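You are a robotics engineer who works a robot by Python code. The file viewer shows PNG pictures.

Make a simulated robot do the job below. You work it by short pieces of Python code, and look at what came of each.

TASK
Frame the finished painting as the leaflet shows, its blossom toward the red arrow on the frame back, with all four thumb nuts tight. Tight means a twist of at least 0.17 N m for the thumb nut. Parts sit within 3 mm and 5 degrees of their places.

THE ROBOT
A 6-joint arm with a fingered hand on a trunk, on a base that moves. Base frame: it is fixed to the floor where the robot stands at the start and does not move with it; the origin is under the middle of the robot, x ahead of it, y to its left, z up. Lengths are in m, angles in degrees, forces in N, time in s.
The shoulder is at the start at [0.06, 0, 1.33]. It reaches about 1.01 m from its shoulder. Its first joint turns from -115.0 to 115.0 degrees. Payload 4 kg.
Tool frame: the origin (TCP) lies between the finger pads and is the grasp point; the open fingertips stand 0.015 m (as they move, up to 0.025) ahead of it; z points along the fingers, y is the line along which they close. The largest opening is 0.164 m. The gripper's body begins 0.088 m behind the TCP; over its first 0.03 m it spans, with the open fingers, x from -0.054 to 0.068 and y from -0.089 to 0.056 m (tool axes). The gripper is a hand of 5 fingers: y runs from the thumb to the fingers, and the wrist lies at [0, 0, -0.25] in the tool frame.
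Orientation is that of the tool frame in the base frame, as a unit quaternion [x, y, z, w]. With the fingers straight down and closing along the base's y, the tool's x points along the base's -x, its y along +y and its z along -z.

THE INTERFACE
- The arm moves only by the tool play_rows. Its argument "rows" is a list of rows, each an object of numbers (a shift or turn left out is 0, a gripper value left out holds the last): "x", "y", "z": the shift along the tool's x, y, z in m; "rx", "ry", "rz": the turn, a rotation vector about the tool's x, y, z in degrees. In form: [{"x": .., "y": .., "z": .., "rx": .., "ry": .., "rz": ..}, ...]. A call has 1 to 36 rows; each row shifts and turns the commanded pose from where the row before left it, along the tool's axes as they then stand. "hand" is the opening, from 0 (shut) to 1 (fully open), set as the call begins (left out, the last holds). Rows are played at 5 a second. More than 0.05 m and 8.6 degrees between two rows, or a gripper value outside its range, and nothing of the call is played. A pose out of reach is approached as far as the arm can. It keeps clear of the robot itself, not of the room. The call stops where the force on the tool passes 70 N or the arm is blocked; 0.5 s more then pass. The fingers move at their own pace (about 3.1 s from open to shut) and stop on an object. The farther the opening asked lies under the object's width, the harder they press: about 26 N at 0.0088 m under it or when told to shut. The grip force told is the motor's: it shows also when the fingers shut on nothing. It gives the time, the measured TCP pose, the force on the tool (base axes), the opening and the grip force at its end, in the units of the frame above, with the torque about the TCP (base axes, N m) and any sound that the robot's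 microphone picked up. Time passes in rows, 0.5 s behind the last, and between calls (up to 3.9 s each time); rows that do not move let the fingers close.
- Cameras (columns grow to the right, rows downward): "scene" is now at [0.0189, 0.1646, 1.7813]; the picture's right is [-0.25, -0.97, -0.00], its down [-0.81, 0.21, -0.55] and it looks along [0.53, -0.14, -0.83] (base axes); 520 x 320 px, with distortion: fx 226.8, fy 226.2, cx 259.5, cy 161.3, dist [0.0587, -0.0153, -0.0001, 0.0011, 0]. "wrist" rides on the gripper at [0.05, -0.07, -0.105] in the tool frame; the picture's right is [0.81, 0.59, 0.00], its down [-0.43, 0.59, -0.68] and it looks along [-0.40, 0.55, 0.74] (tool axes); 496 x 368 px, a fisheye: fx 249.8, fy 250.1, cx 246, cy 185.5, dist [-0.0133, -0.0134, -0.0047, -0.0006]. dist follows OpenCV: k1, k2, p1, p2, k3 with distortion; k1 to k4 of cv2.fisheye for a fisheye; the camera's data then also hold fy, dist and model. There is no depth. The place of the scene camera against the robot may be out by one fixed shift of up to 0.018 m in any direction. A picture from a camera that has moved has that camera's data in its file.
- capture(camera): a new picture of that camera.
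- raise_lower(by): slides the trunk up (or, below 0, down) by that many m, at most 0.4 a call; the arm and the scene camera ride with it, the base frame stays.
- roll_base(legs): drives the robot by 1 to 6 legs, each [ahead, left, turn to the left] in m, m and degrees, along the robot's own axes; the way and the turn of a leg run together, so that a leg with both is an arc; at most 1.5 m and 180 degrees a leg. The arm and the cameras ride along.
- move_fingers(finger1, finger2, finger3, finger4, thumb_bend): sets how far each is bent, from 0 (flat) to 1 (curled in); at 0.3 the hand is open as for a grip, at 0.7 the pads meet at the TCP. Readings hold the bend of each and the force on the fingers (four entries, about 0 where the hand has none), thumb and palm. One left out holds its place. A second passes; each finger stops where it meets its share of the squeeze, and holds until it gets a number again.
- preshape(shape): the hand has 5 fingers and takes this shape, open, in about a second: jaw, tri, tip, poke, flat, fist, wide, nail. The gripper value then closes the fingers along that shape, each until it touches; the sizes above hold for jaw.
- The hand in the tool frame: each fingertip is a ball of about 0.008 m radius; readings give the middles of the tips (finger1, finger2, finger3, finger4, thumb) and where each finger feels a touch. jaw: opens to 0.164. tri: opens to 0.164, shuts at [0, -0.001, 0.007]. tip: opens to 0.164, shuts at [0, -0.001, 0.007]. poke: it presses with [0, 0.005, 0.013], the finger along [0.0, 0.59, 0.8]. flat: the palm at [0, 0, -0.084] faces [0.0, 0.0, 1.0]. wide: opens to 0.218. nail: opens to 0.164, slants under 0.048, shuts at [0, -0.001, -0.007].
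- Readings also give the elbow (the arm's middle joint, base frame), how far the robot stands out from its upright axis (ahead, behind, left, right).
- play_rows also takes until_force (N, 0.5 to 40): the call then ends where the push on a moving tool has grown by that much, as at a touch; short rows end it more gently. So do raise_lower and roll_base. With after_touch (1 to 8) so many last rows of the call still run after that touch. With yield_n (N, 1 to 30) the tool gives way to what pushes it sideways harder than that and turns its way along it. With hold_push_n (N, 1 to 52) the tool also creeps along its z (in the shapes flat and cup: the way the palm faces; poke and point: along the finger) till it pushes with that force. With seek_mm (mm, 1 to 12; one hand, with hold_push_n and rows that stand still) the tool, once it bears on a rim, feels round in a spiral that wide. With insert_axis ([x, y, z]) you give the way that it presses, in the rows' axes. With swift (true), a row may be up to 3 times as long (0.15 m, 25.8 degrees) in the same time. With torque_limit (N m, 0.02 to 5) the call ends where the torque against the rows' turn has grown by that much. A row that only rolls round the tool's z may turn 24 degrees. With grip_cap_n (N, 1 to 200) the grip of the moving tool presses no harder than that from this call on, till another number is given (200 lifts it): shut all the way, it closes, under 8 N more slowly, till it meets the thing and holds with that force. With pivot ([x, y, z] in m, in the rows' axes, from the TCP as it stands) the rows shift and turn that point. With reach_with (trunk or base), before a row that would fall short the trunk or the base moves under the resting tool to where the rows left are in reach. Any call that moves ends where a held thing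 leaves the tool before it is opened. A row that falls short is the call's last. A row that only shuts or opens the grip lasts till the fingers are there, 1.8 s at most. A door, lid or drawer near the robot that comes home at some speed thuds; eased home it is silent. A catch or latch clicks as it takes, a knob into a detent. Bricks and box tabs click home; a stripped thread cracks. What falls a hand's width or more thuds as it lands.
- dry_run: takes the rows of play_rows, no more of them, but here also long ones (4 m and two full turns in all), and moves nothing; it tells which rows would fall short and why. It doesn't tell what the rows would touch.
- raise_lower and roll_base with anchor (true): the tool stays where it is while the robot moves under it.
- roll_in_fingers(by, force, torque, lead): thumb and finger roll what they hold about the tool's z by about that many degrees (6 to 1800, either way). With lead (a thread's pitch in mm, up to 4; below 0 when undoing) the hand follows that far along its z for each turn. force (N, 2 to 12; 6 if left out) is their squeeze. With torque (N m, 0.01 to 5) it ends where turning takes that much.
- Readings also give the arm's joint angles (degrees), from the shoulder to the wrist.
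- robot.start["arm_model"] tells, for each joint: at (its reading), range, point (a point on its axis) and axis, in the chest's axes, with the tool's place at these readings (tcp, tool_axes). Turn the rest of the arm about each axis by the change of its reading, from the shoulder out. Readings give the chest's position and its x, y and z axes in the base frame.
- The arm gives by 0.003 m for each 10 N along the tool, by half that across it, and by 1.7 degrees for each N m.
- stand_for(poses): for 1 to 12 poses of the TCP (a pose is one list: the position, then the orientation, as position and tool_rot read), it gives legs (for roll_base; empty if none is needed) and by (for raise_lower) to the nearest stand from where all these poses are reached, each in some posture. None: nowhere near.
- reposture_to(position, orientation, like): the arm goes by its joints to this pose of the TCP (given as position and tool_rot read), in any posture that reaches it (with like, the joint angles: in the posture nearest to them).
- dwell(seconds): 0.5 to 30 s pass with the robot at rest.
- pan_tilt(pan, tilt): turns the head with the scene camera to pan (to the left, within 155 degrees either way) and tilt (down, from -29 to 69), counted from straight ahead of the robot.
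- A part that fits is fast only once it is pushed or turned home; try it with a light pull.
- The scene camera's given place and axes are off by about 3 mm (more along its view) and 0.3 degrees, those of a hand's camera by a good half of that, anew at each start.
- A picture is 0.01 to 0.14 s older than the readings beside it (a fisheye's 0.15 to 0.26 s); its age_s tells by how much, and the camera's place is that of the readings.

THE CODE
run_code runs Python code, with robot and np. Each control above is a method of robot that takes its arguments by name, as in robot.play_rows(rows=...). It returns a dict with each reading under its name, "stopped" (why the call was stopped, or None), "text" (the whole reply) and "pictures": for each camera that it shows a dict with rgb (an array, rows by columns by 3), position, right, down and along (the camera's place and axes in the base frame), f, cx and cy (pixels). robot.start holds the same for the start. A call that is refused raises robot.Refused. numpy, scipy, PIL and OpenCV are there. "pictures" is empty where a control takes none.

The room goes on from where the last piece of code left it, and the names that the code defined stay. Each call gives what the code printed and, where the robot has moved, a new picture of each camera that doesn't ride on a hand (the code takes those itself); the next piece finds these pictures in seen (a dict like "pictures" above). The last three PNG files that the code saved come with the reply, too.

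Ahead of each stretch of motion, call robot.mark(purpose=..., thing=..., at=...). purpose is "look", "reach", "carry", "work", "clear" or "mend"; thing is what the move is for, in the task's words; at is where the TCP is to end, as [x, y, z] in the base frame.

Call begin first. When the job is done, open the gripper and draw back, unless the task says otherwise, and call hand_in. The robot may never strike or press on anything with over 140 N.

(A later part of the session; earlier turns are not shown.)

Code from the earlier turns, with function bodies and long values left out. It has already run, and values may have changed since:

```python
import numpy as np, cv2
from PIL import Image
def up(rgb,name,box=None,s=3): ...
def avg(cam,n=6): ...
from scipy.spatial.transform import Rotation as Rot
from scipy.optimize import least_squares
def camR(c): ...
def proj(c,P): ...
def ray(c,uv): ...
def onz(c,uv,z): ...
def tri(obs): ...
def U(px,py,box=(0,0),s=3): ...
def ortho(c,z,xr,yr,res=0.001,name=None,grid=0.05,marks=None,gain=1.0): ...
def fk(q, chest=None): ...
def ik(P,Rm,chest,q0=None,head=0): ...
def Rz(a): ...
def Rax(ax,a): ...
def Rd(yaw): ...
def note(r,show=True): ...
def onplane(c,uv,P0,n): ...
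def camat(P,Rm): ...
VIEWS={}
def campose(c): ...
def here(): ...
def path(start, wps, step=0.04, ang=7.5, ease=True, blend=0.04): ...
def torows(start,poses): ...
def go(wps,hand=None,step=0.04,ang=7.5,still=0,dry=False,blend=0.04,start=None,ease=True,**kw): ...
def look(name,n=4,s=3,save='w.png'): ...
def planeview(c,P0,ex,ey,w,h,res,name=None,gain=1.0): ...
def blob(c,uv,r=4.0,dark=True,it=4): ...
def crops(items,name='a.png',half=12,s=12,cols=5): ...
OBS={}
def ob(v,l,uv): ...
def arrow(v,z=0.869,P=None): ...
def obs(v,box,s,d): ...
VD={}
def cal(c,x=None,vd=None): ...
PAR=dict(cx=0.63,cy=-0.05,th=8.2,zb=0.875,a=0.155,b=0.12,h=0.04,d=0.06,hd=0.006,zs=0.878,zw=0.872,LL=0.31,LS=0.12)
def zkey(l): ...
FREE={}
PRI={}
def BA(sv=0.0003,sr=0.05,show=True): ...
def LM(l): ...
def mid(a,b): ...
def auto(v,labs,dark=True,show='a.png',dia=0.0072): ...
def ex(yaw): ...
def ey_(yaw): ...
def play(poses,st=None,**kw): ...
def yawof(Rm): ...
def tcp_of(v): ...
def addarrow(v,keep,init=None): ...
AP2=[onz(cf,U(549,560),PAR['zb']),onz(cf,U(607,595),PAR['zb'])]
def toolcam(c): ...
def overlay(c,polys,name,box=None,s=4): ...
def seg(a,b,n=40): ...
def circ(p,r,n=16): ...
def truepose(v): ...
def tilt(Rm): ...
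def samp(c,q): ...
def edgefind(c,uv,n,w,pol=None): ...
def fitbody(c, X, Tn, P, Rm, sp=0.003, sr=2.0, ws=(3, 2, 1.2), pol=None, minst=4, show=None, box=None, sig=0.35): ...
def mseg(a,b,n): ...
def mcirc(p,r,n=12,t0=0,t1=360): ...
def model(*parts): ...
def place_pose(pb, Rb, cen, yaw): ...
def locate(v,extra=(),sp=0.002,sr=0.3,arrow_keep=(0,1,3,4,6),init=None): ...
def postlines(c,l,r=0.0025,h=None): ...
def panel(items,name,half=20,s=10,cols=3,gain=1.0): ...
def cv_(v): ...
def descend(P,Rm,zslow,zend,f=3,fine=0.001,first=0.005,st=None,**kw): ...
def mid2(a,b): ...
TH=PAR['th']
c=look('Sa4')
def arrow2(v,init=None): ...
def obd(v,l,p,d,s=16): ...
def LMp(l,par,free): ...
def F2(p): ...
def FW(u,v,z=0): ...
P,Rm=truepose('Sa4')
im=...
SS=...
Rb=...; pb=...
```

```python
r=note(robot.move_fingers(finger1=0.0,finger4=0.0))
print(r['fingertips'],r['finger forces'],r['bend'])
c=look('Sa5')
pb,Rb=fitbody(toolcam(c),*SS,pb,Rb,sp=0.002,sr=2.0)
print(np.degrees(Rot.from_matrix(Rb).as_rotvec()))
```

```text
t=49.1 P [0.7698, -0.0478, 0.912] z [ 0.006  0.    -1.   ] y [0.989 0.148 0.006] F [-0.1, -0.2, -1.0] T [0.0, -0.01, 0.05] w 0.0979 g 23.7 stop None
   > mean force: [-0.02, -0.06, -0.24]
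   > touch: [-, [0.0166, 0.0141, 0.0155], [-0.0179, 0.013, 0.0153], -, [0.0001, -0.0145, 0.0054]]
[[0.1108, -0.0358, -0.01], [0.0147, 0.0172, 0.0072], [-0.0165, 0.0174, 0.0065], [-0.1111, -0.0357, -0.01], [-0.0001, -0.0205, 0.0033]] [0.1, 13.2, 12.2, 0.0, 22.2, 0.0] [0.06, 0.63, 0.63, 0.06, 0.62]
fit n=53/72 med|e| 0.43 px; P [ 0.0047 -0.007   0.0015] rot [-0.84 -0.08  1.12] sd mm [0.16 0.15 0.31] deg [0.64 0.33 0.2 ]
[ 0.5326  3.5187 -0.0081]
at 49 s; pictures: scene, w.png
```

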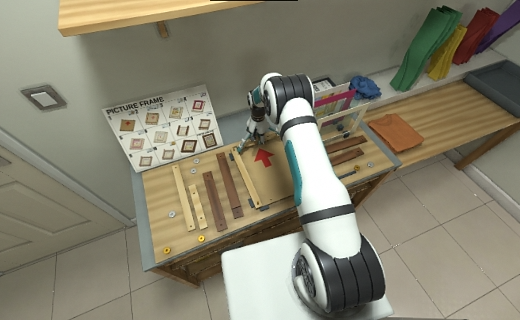

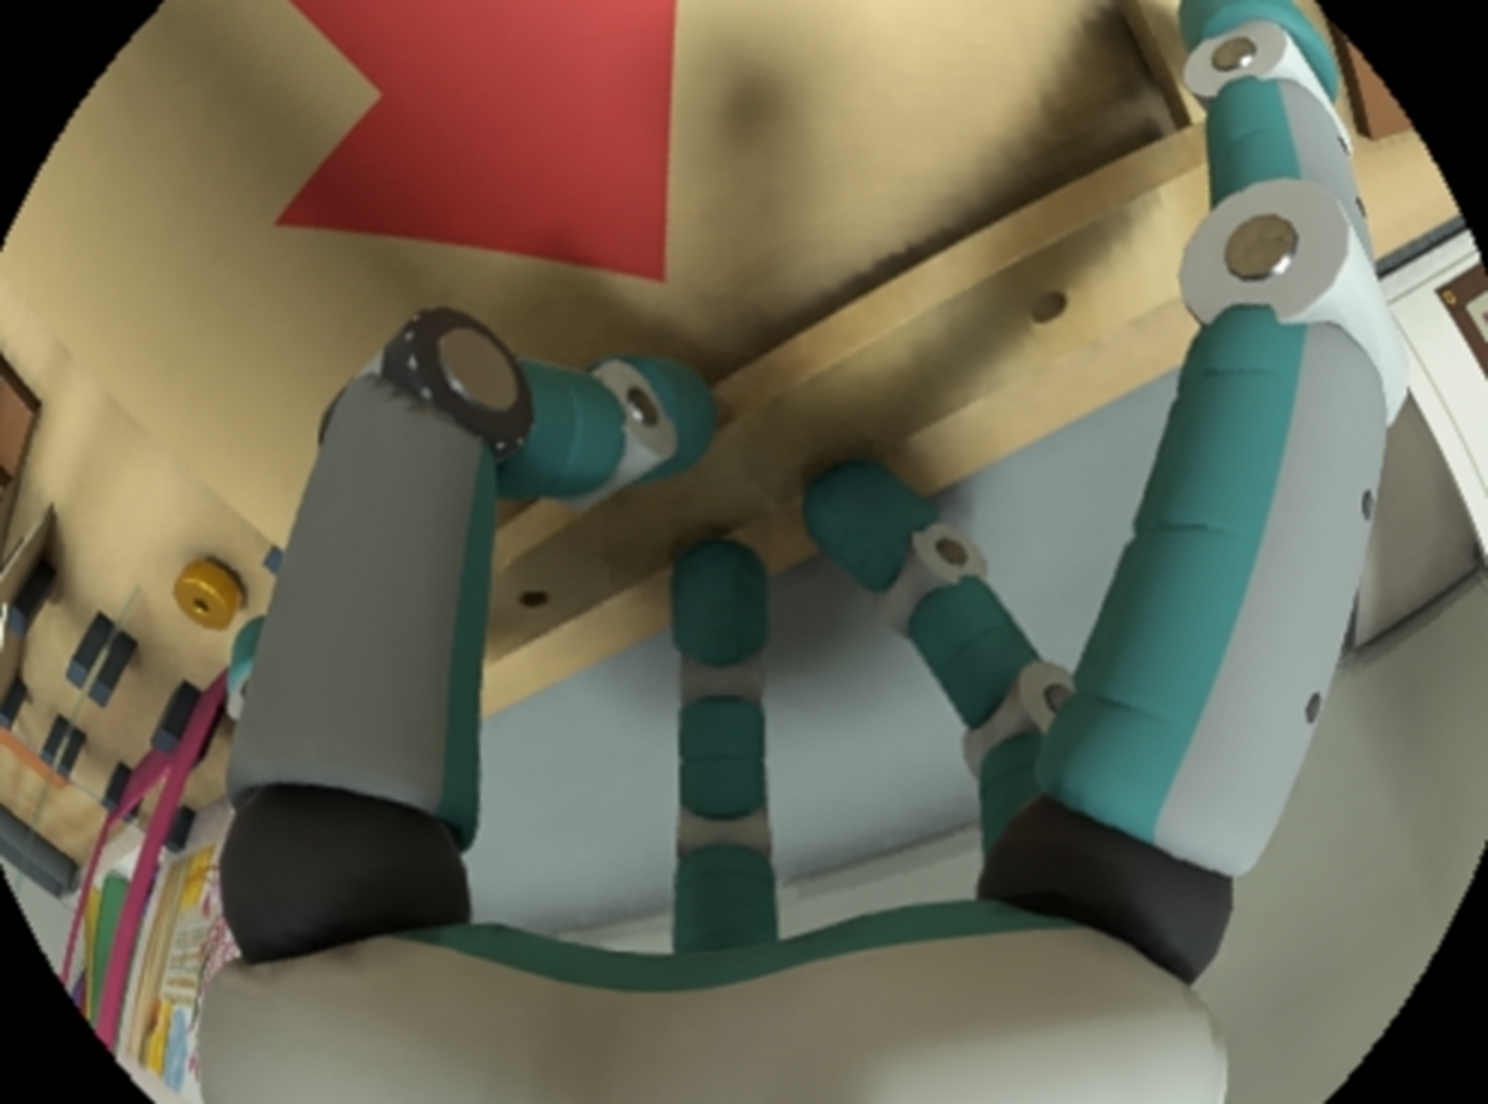

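```python
c=look('Sa6')
tc=toolcam(c)
h1=blob(tc,U(1047,307),8); h2=blob(tc,U(534,598),6); print(h1,h2)
SS2=model(mseg((0.04,.015,0),(0.09,.015,0),8),mseg((-0.058,.015,0),(-0.03,.015,0),8),mseg((0.015,-.015,0),(0.09,-.015,0),12),mseg((0.015,-.015,0.0085),(0.09,-.015,0.0085),12),mseg((-0.045,-.015,0),(-0.036,-.015,0),4),mcirc((0.06,0,0),0.0035,14),mcirc((-0.06,0,0),0.0035,14))
for roll in (15,25,35):
    Rg=Rax([1,0,0],roll); z0=0.008
    p0=(onz(tc,h1,z0)+onz(tc,h2,z0))/2
    pb,Rb=fitbody(tc,*SS2,p0,Rg,sp=0.004,sr=8.0,ws=(5,3,2,1.2),show='a.png' if roll==25 else None)
    print(roll,np.degrees(Rot.from_matrix(Rb).as_rotvec()))
```

```text
(350.1500297739629, 101.19131642771022) (177.58266657600052, 199.0564875026237)
fit n=71/72 med|e| 0.25 px; P [ 0.0057 -0.0009  0.0057] rot [ 8.38  1.54 -0.96] sd mm [0.13 0.19 0.32] deg [0.35 0.31 0.22]
15 [23.3828  1.4073 -1.1626]
fit n=71/72 med|e| 0.26 px; P [ 0.0057 -0.0009  0.0057] rot [-1.57  1.64 -0.84] sd mm [0.13 0.19 0.32] deg [0.35 0.33 0.19]
25 [23.4311  1.4309 -1.1882]
fit n=61/72 med|e| 0.36 px; P [ 0.0058 -0.0001  0.0077] rot [-10.52   5.01  -1.87] sd mm [0.15 0.28 0.43] deg [0.42 0.4  0.17]
35 [24.4573  4.2422 -3.3076]
at 49 s; pictures: w.png, a.png
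```

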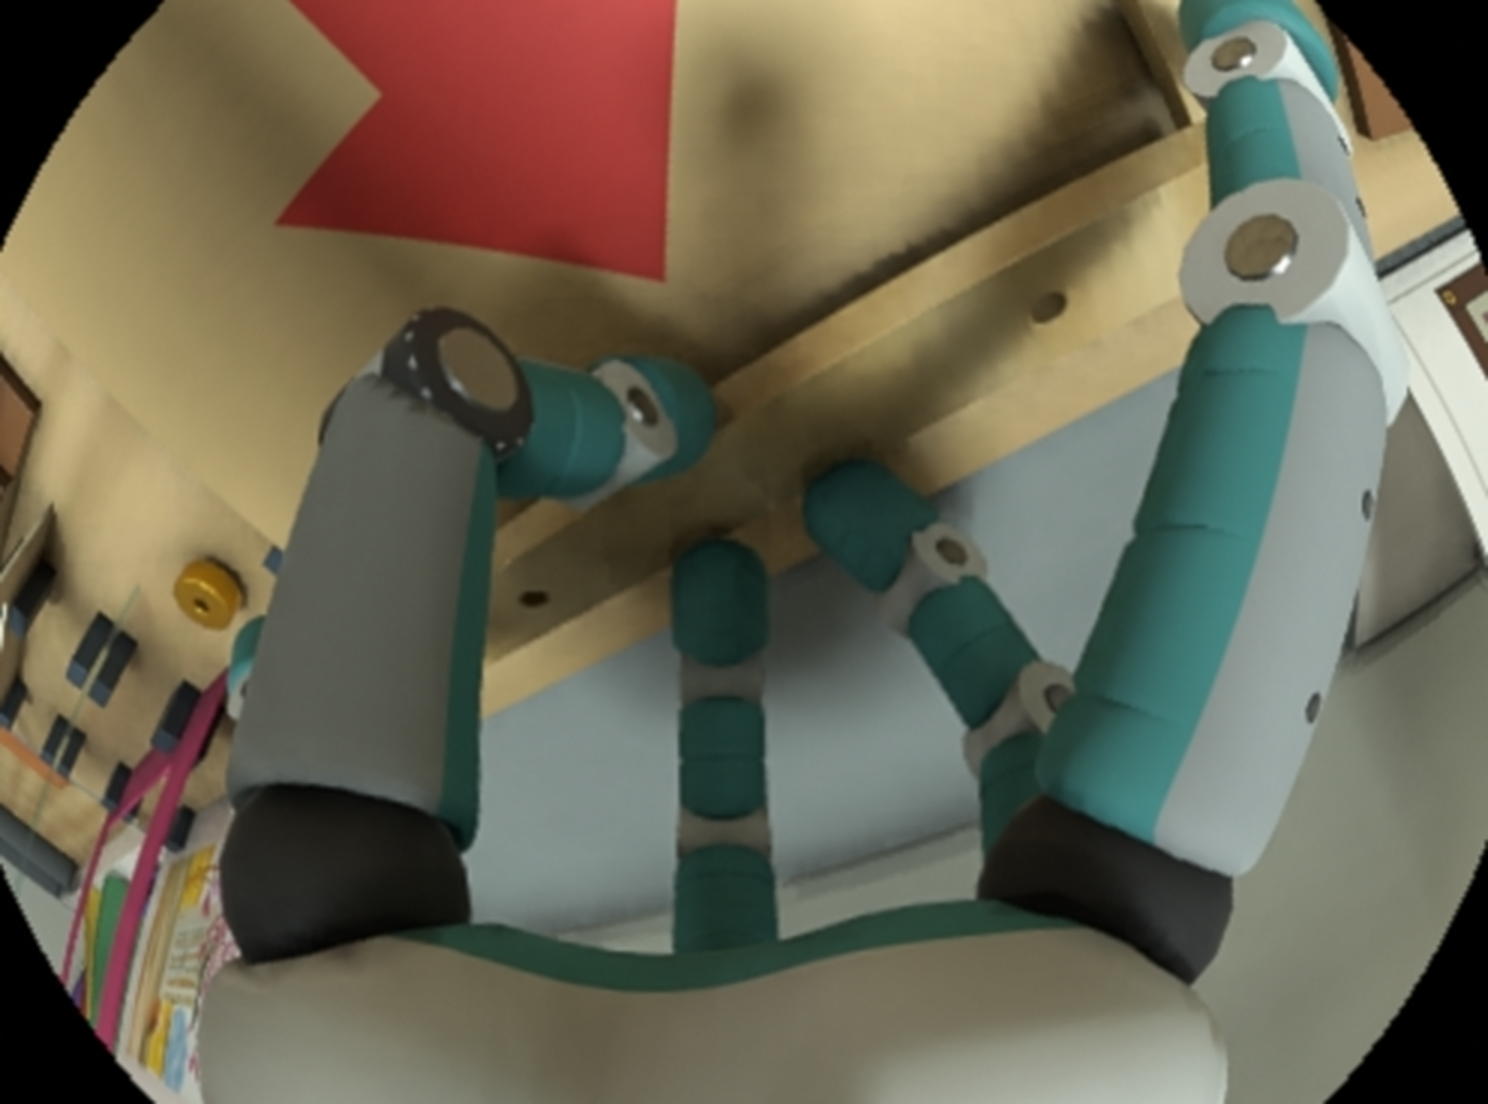

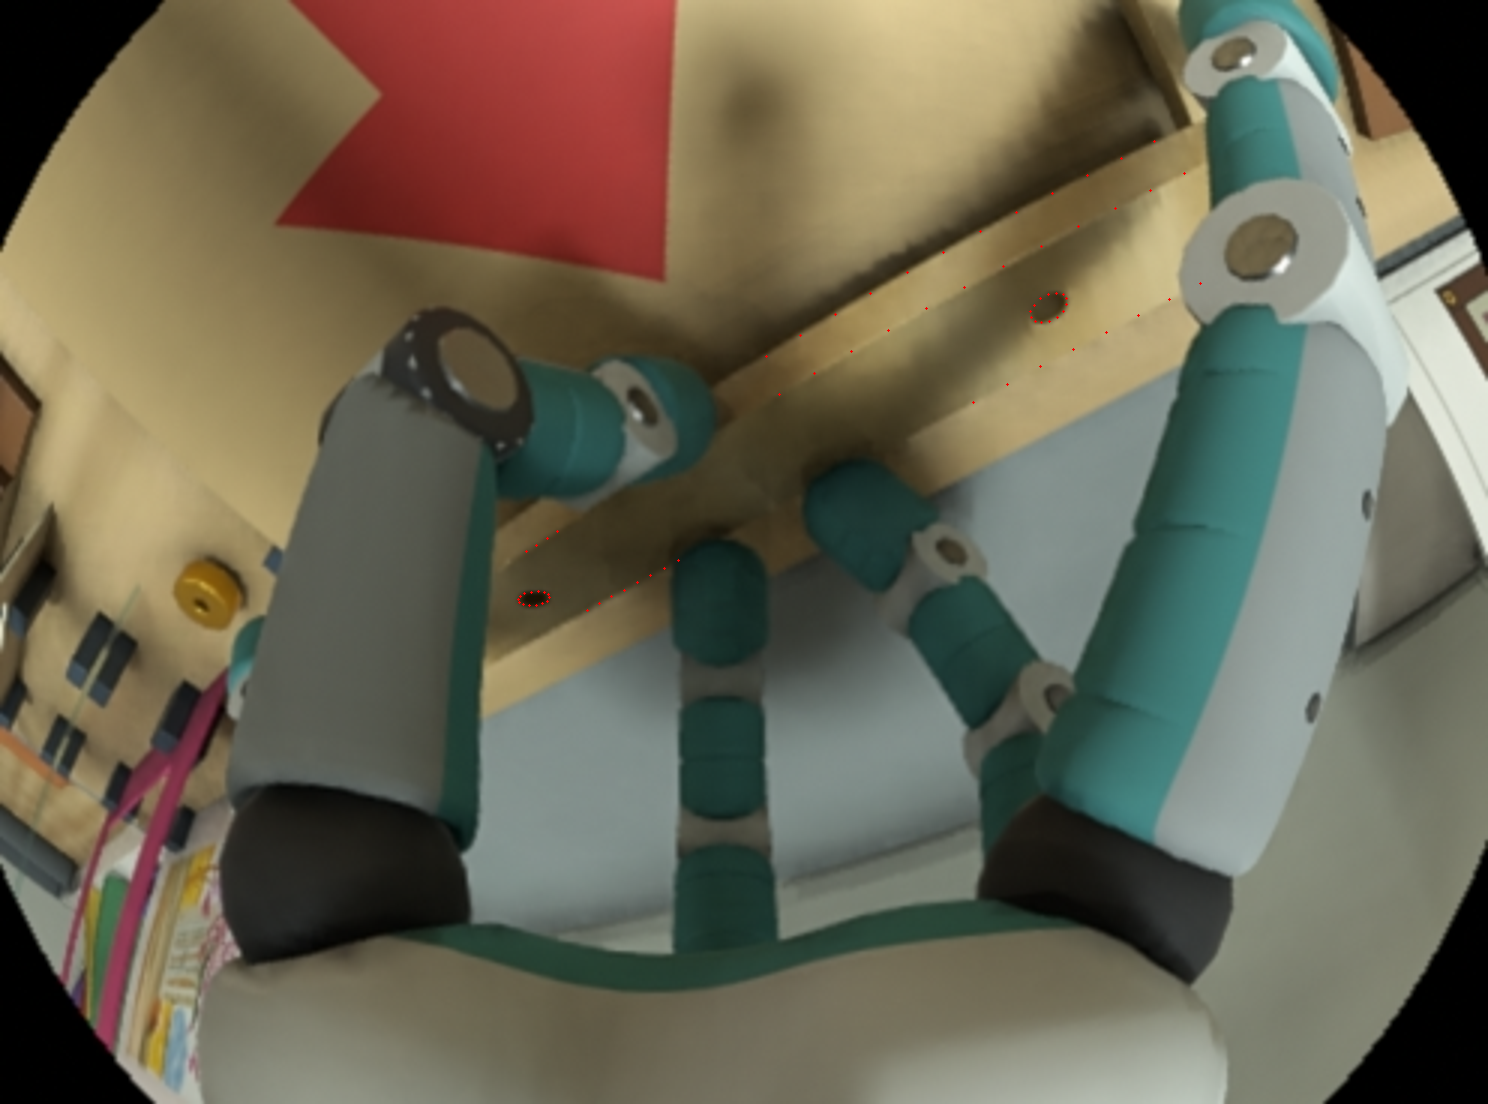

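```python
pb,Rb=fitbody(tc,*SS2,(0.0057,-0.0009,0.0057),Rax([1,0,0],23),sp=0.002,sr=3.0)
st=truepose('Sa4'); P,Rm=st
def short_target(pb,Rb,roll_keep,cen,pitch_bias=0.7):
    # tool pose: strip's length level along the frame's short side, rolled by roll_keep, bottom centre at cen
    Rbody=Rd(TH-90)@Rax([1,0,0],roll_keep)@Rax([0,1,0],pitch_bias); Rt=Rbody@Rb.T
    return np.array(cen)-Rt@(pb+Rb@[0,0,0.0085]),Rt
T,Rt=short_target(pb,Rb,11,FW(0.15,0,0.0066+0.007)); print(T,P)
robot.mark(purpose='mend',thing='first short spacer strip, rolled in the fingers, onto the far dowels',at=[T[0],T[1],T[2]-0.01])
r=go([(T,Rt)],start=st,step=0.004,ang=3.5,still=2)
print(r['fingertips'],r['finger forces'],r['bend'])
c=look('Sa7')
```

```text
fit n=71/72 med|e| 0.26 px; P [ 0.0057 -0.0009  0.0057] rot [ 0.39  1.59 -0.85] sd mm [0.13 0.19 0.31] deg [0.35 0.32 0.2 ]
[ 0.7663 -0.0456  0.9104] [ 0.7699 -0.0466  0.9132]
t=50.6 P [0.766, -0.0463, 0.9109] z [ 0.214  0.021 -0.977] y [0.969 0.124 0.215] F [-0.2, 0.0, -0.6] T [-0.01, 0.01, -0.03] w 0.0981 g 23.4 stop None
   > mean force: [-0.15, 0.07, -0.31]
   > touch: [-, [0.0172, 0.0127, 0.0165], [-0.0186, 0.0131, 0.0153], -, [-0.0003, -0.0152, 0.0045]]
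   > joints allow a turn about the tool's z of: [180.0, -160.0]
   cam-TCP [ 0.7678 -0.0451  0.9121] err mm [1.5 0.5 1.7] deg [ 0.37 -0.    0.08]
[[0.1108, -0.0358, -0.01], [0.0147, 0.0172, 0.0072], [-0.0148, 0.0167, 0.007], [-0.1122, -0.0361, -0.0111], [-0.0001, -0.0205, 0.0033]] [0.0, 12.6, 12.0, 0.0, 22.1, 0.0] [0.06, 0.63, 0.63, 0.0, 0.62]
at 51 s; pictures: scene, w.png
```

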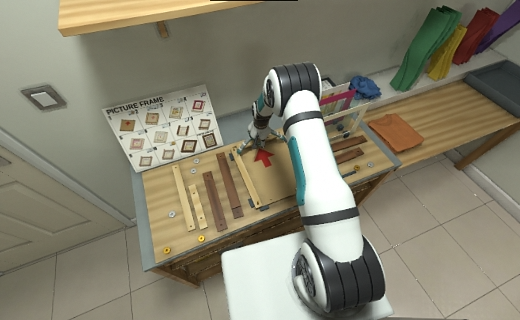

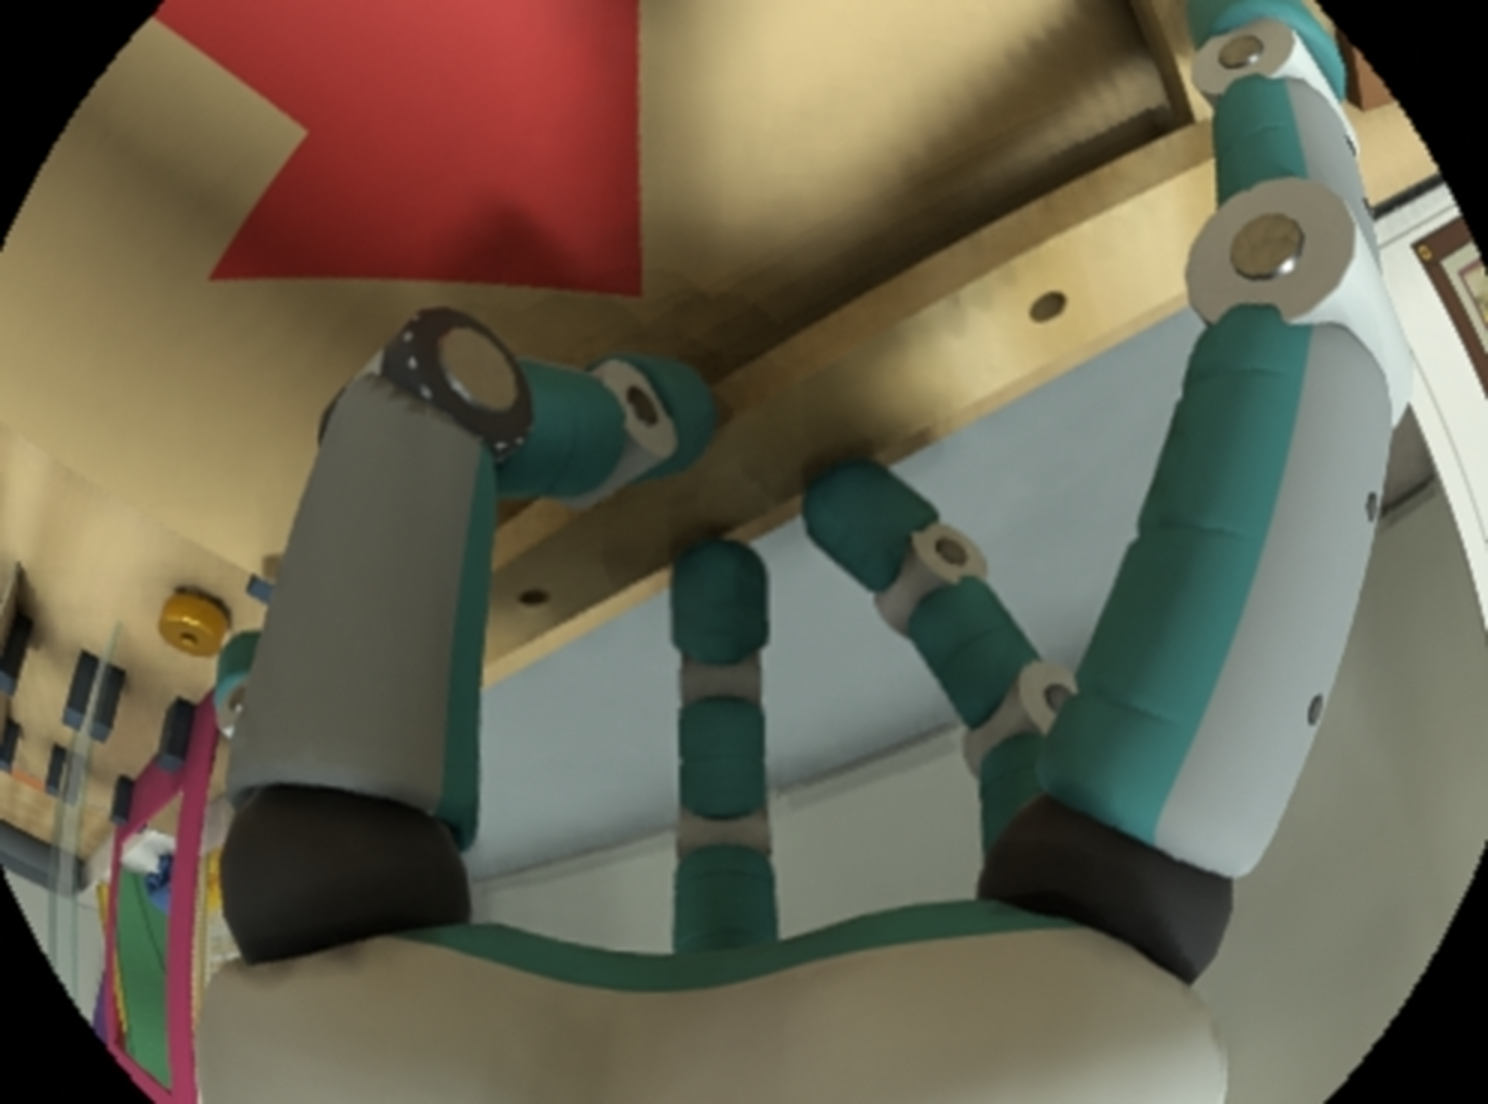

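```python
def locate(v,extra=(),sp=0.0015,sr=0.15,arrow=True,init=None,manual={}):
    c=VIEWS[v]
    if arrow: arrow2(v,init)
    for l,uv in manual.items(): ob(v,l,uv)
    def solve():
        ls=[l for vv,l in OBS if vv==v]
        def f(x): return np.r_[((proj(cal(c,None,x),[LM(l) for l in ls])-np.array([OBS[(v,l)] for l in ls]))/0.25).ravel(),x[:3]/sp,x[3:]/np.radians(sr)]
        s=least_squares(f,np.zeros(6),loss='soft_l1',x_scale=[1e-3]*3+[1e-2]*3); VD[v]=s.x; return s,ls
    if any(vv==v for vv,l in OBS): s,ls=solve()
    for l in extra:
        uv=proj(cv_(v),LM(l))[0]; r=max(3.0,0.85*0.0072*c['f']/np.linalg.norm(LM(l)-c['position'])); ob(v,l,blob(c,uv,r))
    s,ls=solve(); sd=np.sqrt(np.diag(np.linalg.inv(s.jac.T@s.jac)))
    P,Rm=truepose(v)
    print(v,'res',{l:round(float(np.linalg.norm(s.fun[2*i:2*i+2]))*.25,2) for i,l in enumerate(ls)},'vd',(s.x[:3]*1e3).round(1),np.degrees(s.x[3:]).round(2),'sd',(sd[:3]*1e3).round(2))
    print('  pose',P.round(4),'yaw %.2f'%yawof(Rm),'tilt',tilt(Rm)); return P,Rm
P,Rm=locate('Sa7',init=('a0',U(641,296)))
pb,Rb=fitbody(toolcam(c),*SS2,pb,Rb,sp=0.002,sr=3.0)
print(np.degrees(Rot.from_matrix(Rb).as_rotvec()))
for h,l in [([0.06,0,0.0085],'dFLt'),([-0.06,0,0.0085],'dFRt')]:
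    print(l,(F2(P+Rm@(pb+Rb@h))-F2(LM(l)))*1e3)
```

```text
Sa7 res {'a0': 0.02, 'a1': 0.12, 'a2': 0.1} vd [-0.6 -0.5 -1. ] [0.03 0.01 0.  ] sd [0.37 0.33 0.35]
  pose [ 0.7672 -0.0456  0.9111] yaw -82.97 tilt [  1.23 -12.37]
fit n=70/72 med|e| 0.15 px; P [ 0.0057 -0.001   0.006 ] rot [-0.65 -0.02  0.09] sd mm [0.1  0.16 0.27] deg [0.26 0.28 0.17]
[22.7369  1.3828 -1.0706]
dFLt [ 1.072  -0.0178  8.5351]
dFRt [ 0.7938 -0.1776  6.3086]
at 51 s; pictures: none, as the robot has not moved
```

```python
st=(P,Rm); D=-0.0006*ex(TH)
poses=[(P+D-[0,0,z],Rm) for z in [0.002,0.004,0.0055]+list(np.arange(0.0065,0.0156,0.001))]
r=play(poses,st,until_force=3.0)
print(r['fingertips'],r['finger forces'],r['bend'])
c=look('Sa8')
P,Rm=locate('Sa8')
pb,Rb=fitbody(toolcam(c),*SS2,pb,Rb,sp=0.002,sr=3.0)
print(np.degrees(Rot.from_matrix(Rb).as_rotvec()))
for h,l in [([0.06,0,0.0085],'dFLt'),([-0.06,0,0.0085],'dFRt')]:
    print(l,(F2(P+Rm@(pb+Rb@h))-F2(LM(l)))*1e3)
```

```text
t=52.6 P [0.766, -0.0467, 0.904] z [ 0.211  0.023 -0.977] y [0.969 0.124 0.213] F [0.9, -0.6, 0.1] T [0.11, 0.0, 0.02] w 0.0981 g 24.4 stop stopped in row 7: the force on the tool changed by as much as was asked; the commanded pose now lies on the row's line, as far along as the tool got
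   > touch: [-, [0.0165, 0.0142, 0.0145], [-0.0195, 0.0133, 0.0159], -, [0.0003, -0.0149, 0.005]]
   > joints allow a turn about the tool's z of: [180.0, -160.0]
   > stopped in row 7: the force on the tool changed by as much as was asked; the commanded pose now lies on the row's line, as far along as the tool got
   cam-TCP [ 0.7661 -0.0449  0.9051] yaw -82.80
[[0.1108, -0.0358, -0.01], [0.0147, 0.0172, 0.0072], [-0.0155, 0.0166, 0.0068], [-0.1122, -0.0361, -0.0111], [-0.0001, -0.0205, 0.0033]] [0.0, 14.0, 11.7, 0.0, 22.6, 0.1] [0.06, 0.63, 0.63, 0.0, 0.62]
Sa8 res {'a0': 0.07, 'a1': 0.08, 'a2': 0.02} vd [ 0.4 -0.7 -1.2] [ 0.03 -0.03 -0.05] sd [0.36 0.32 0.32]
  pose [ 0.7664 -0.0456  0.9039] yaw -82.85 tilt [  1.39 -12.26]
fit n=71/72 med|e| 0.14 px; P [ 0.0055 -0.0009  0.0059] rot [0.3  1.15 0.78] sd mm [0.1  0.16 0.26] deg [0.26 0.27 0.17]
[23.0186  2.673  -0.5201]
dFLt [0.8027 0.0885 3.1005]
dFRt [-0.3449  0.0275 -2.1337]
at 53 s; pictures: scene, w.png
```

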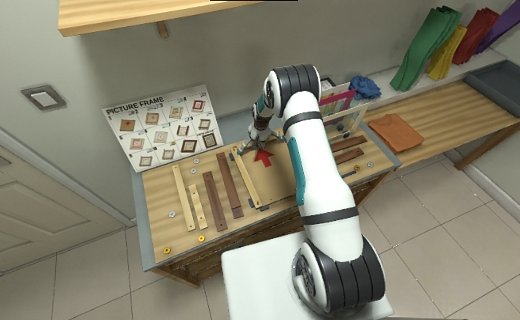

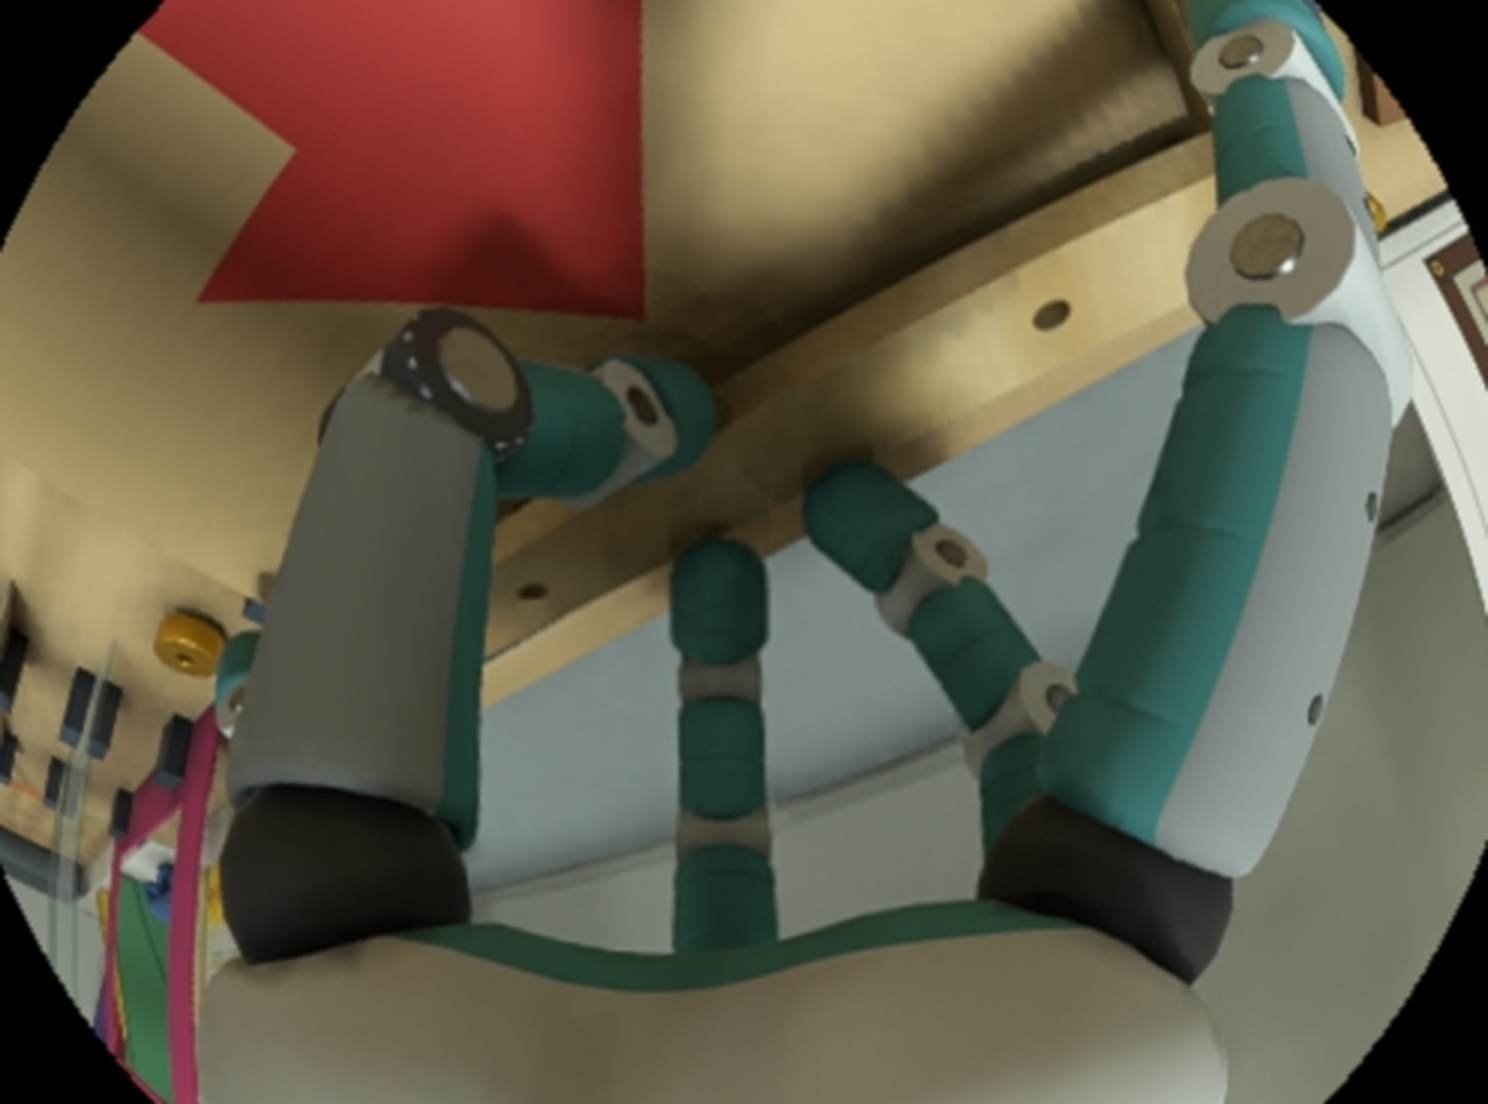

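```python
st=(P,Rm); D=-0.0014*ey_(TH)
poses=[(P+D*0.5,Rm),(P+D,Rm),(P+D,Rm)]+[(P+D-[0,0,z],Rm) for z in np.arange(0.001,0.0081,0.001)]
r=play(poses,st,until_force=4.0)
print(r['fingertips'],r['finger forces'],r['bend'])
c=look('Sa9')
P,Rm=locate('Sa9')
pb,Rb=fitbody(toolcam(c),*SS2,pb,Rb,sp=0.002,sr=4.0,ws=(4,3,2,1.2))
print(np.degrees(Rot.from_matrix(Rb).as_rotvec()))
for h,l in [([0.06,0,0.0085],'dFLt'),([-0.06,0,0.0085],'dFRt')]:
    print(l,(F2(P+Rm@(pb+Rb@h))-F2(LM(l)))*1e3)
```

```text
t=54.5 P [0.7664, -0.0473, 0.9043] z [ 0.211  0.023 -0.977] y [0.969 0.124 0.213] F [-0.5, -0.7, 1.2] T [0.1, 0.02, 0.02] w 0.0981 g 24.7 stop stopped in row 7: the force on the tool changed by as much as was asked; the commanded pose now lies on the row's line, as far along as the tool got
   > touch: [-, [0.0171, 0.0142, 0.015], [-0.02, 0.0124, 0.0159], -, [-0.0004, -0.0157, 0.0052]]
   > joints allow a turn about the tool's z of: [180.0, -160.0]
   > stopped in row 7: the force on the tool changed by as much as was asked; the commanded pose now lies on the row's line, as far along as the tool got
   cam-TCP [ 0.7657 -0.0455  0.9043] yaw -82.81
[[0.1108, -0.0358, -0.01], [0.0147, 0.0172, 0.0072], [-0.0155, 0.0166, 0.0068], [-0.1122, -0.0361, -0.0111], [-0.0001, -0.0205, 0.0033]] [0.0, 13.9, 11.8, 0.1, 23.3, 0.0] [0.06, 0.63, 0.63, 0.0, 0.62]
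Sa9 res {'a0': 0.1, 'a1': 0.03, 'a2': 0.09} vd [ 0.9 -0.8 -0.6] [ 0.   -0.04 -0.05] sd [0.37 0.31 0.32]
  pose [ 0.7666 -0.0464  0.9038] yaw -82.86 tilt [  1.53 -12.21]
fit n=69/72 med|e| 0.14 px; P [ 0.0055 -0.0009  0.0058] rot [ 0.14  0.23 -0.06] sd mm [0.1  0.17 0.27] deg [0.25 0.28 0.17]
[23.158   2.8894 -0.6248]
dFLt [ 0.7091 -0.7532  3.4049]
dFRt [-0.2463 -0.7805 -2.5868]
at 54 s; pictures: scene, w.png
```

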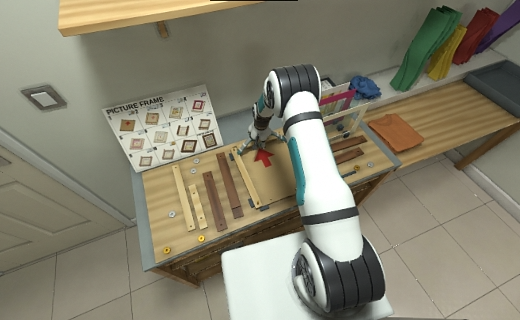

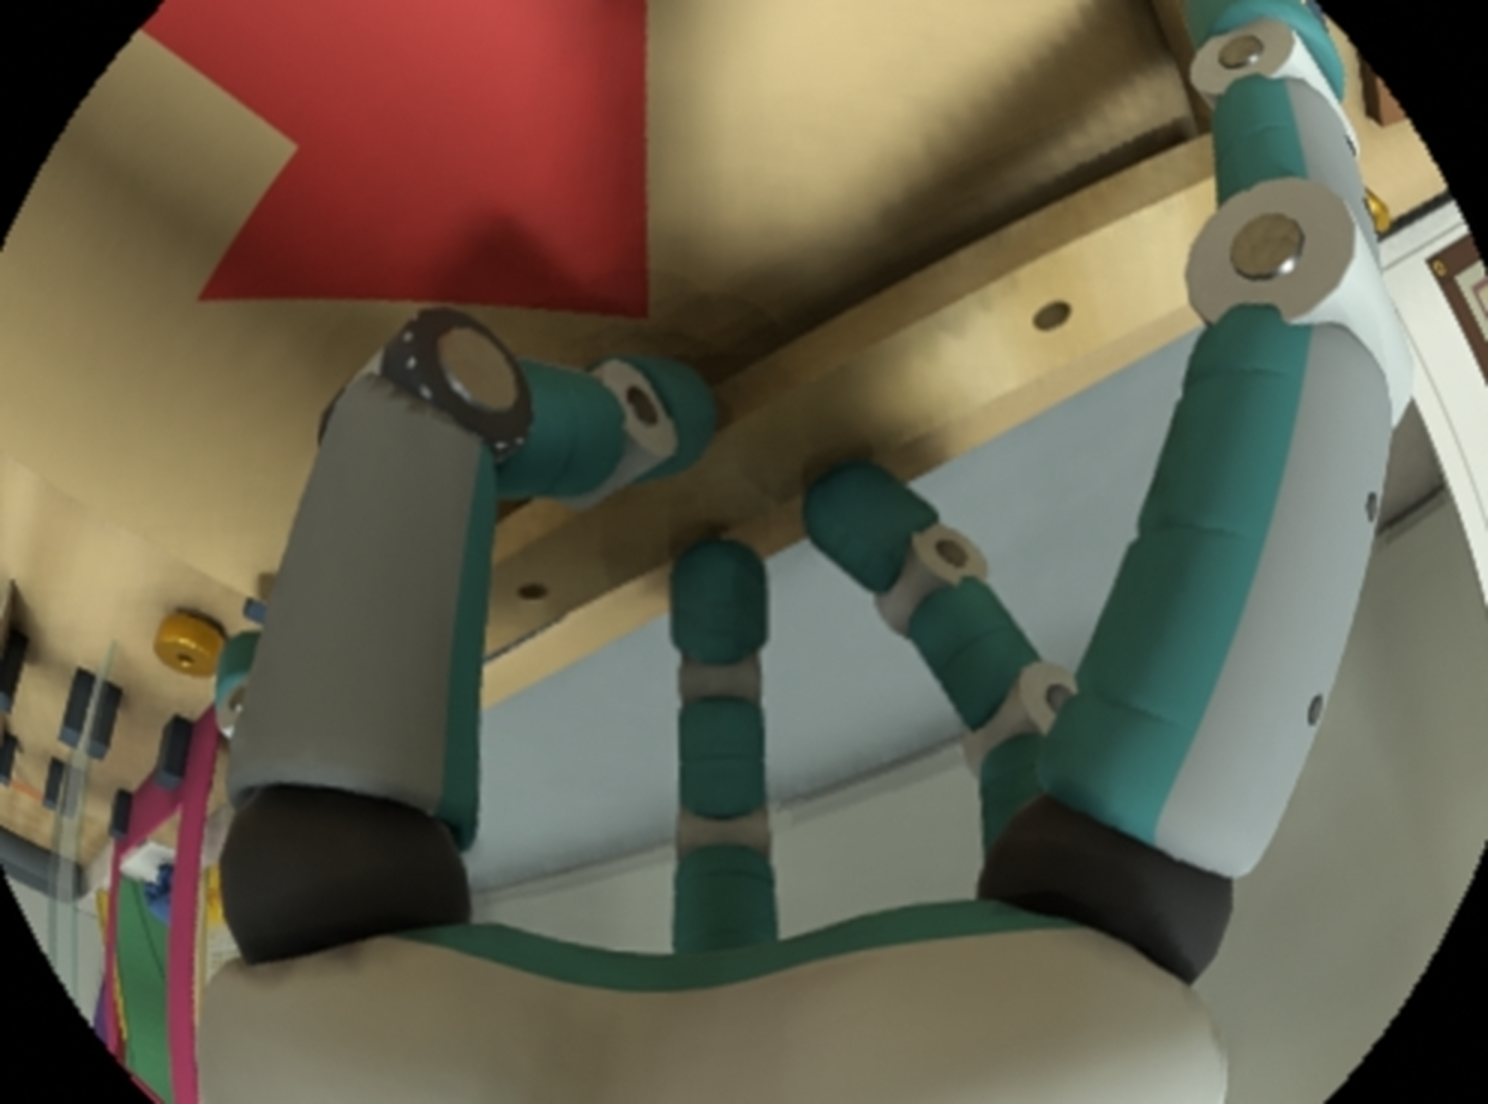

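```python
def fortho(v,z,ur,vr,res,grid=0.01,gain=1.0,marks=()):
    # ortho view in frame coordinates (z above the back)
    c=dict(cv_(v)) if isinstance(v,str) else dict(v); Rf=Rz(PAR['th']); c['position']=F2(c['position'])
    for k in ('right','down','along'): c[k]=Rf.T@c[k]
    return ortho(c,z,ur,vr,res,None,grid,gain=gain,marks=marks)
im=[fortho(v,0.0085,(0.08,0.175),(0.075,0.14),0.00016,gain=1.2) for v in ['Sa4','Sa7','Sa8','Sa9']]
Image.fromarray(np.hstack(im)).save('a.png')
im=[fortho('L1k',0.0085,(-0.175,0.1),(0.09,0.15),0.0002,gain=1.3)]
Image.fromarray(np.hstack(im)).save('b.png')
```

```text
at 54 s; pictures: a.png, b.png
```

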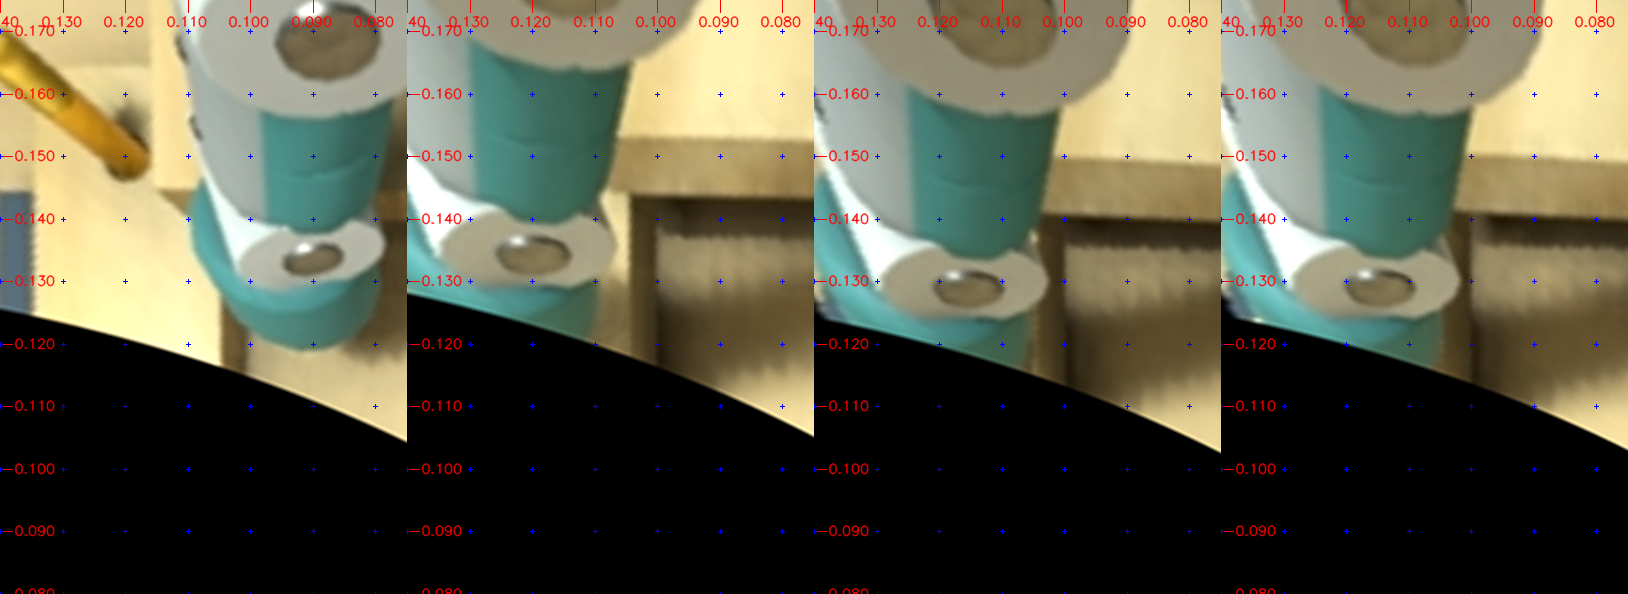

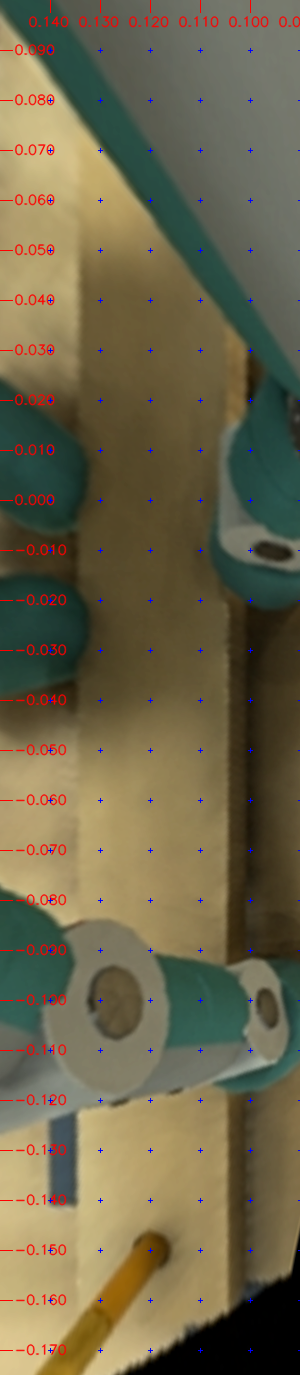

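```python
st=(P,Rm); D=-0.0013*ey_(TH)-0.0002*ex(TH)
poses=[(P+D*0.4+[0,0,0.0004],Rm),(P+D+[0,0,0.0004],Rm),(P+D+[0,0,0.0004],Rm)]+[(P+D-[0,0,z],Rm) for z in np.arange(0.0005,0.0076,0.001)]
r=play(poses,st,until_force=4.5)
print(r['fingertips'],r['finger forces'],r['bend'])
c=look('Sa10')
P,Rm=locate('Sa10')
pb,Rb=fitbody(toolcam(c),*SS2,pb,Rb,sp=0.002,sr=4.0,ws=(4,3,2,1.2))
print(np.degrees(Rot.from_matrix(Rb).as_rotvec()))
for h,l in [([0.06,0,0.0085],'dFLt'),([-0.06,0,0.0085],'dFRt')]:
    print(l,(F2(P+Rm@(pb+Rb@h))-F2(LM(l)))*1e3)
```

```text
t=56.2 P [0.7664, -0.0477, 0.9043] z [ 0.211  0.023 -0.977] y [0.969 0.125 0.212] F [0.6, 2.1, 0.7] T [0.13, 0.0, 0.04] w 0.0981 g 25.2 stop stopped in row 6: the force on the tool changed by as much as was asked; the commanded pose now lies on the row's line, as far along as the tool got
   > touch: [-, [0.0175, 0.0145, 0.015], [-0.0196, 0.0129, 0.016], -, [-0.0001, -0.0156, 0.0048]]
   > joints allow a turn about the tool's z of: [180.0, -160.0]
   > stopped in row 6: the force on the tool changed by as much as was asked; the commanded pose now lies on the row's line, as far along as the tool got
   cam-TCP [ 0.7657 -0.0458  0.9043] yaw -82.79
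[[0.1108, -0.0358, -0.01], [0.0147, 0.0172, 0.0072], [-0.0151, 0.0172, 0.0066], [-0.1122, -0.0361, -0.0111], [-0.0001, -0.0205, 0.0033]] [0.1, 13.9, 12.4, 0.0, 22.9, 0.0] [0.06, 0.63, 0.63, 0.0, 0.62]
Sa10 res {'a0': 0.08, 'a1': 0.02, 'a2': 0.06} vd [ 0.9 -0.7 -0.5] [ 0.01 -0.04 -0.05] sd [0.36 0.31 0.32]
  pose [ 0.7666 -0.0466  0.9039] yaw -82.83 tilt [  1.53 -12.25]
fit n=69/72 med|e| 0.13 px; P [ 0.0056 -0.0009  0.0058] rot [ 0.05 -0.04  0.05] sd mm [0.1  0.16 0.27] deg [0.26 0.28 0.18]
[23.2065  2.8578 -0.5677]
dFLt [ 0.7559 -0.7811  3.5504]
dFRt [-0.263  -0.8123 -2.352 ]
at 56 s; pictures: scene, w.png
```

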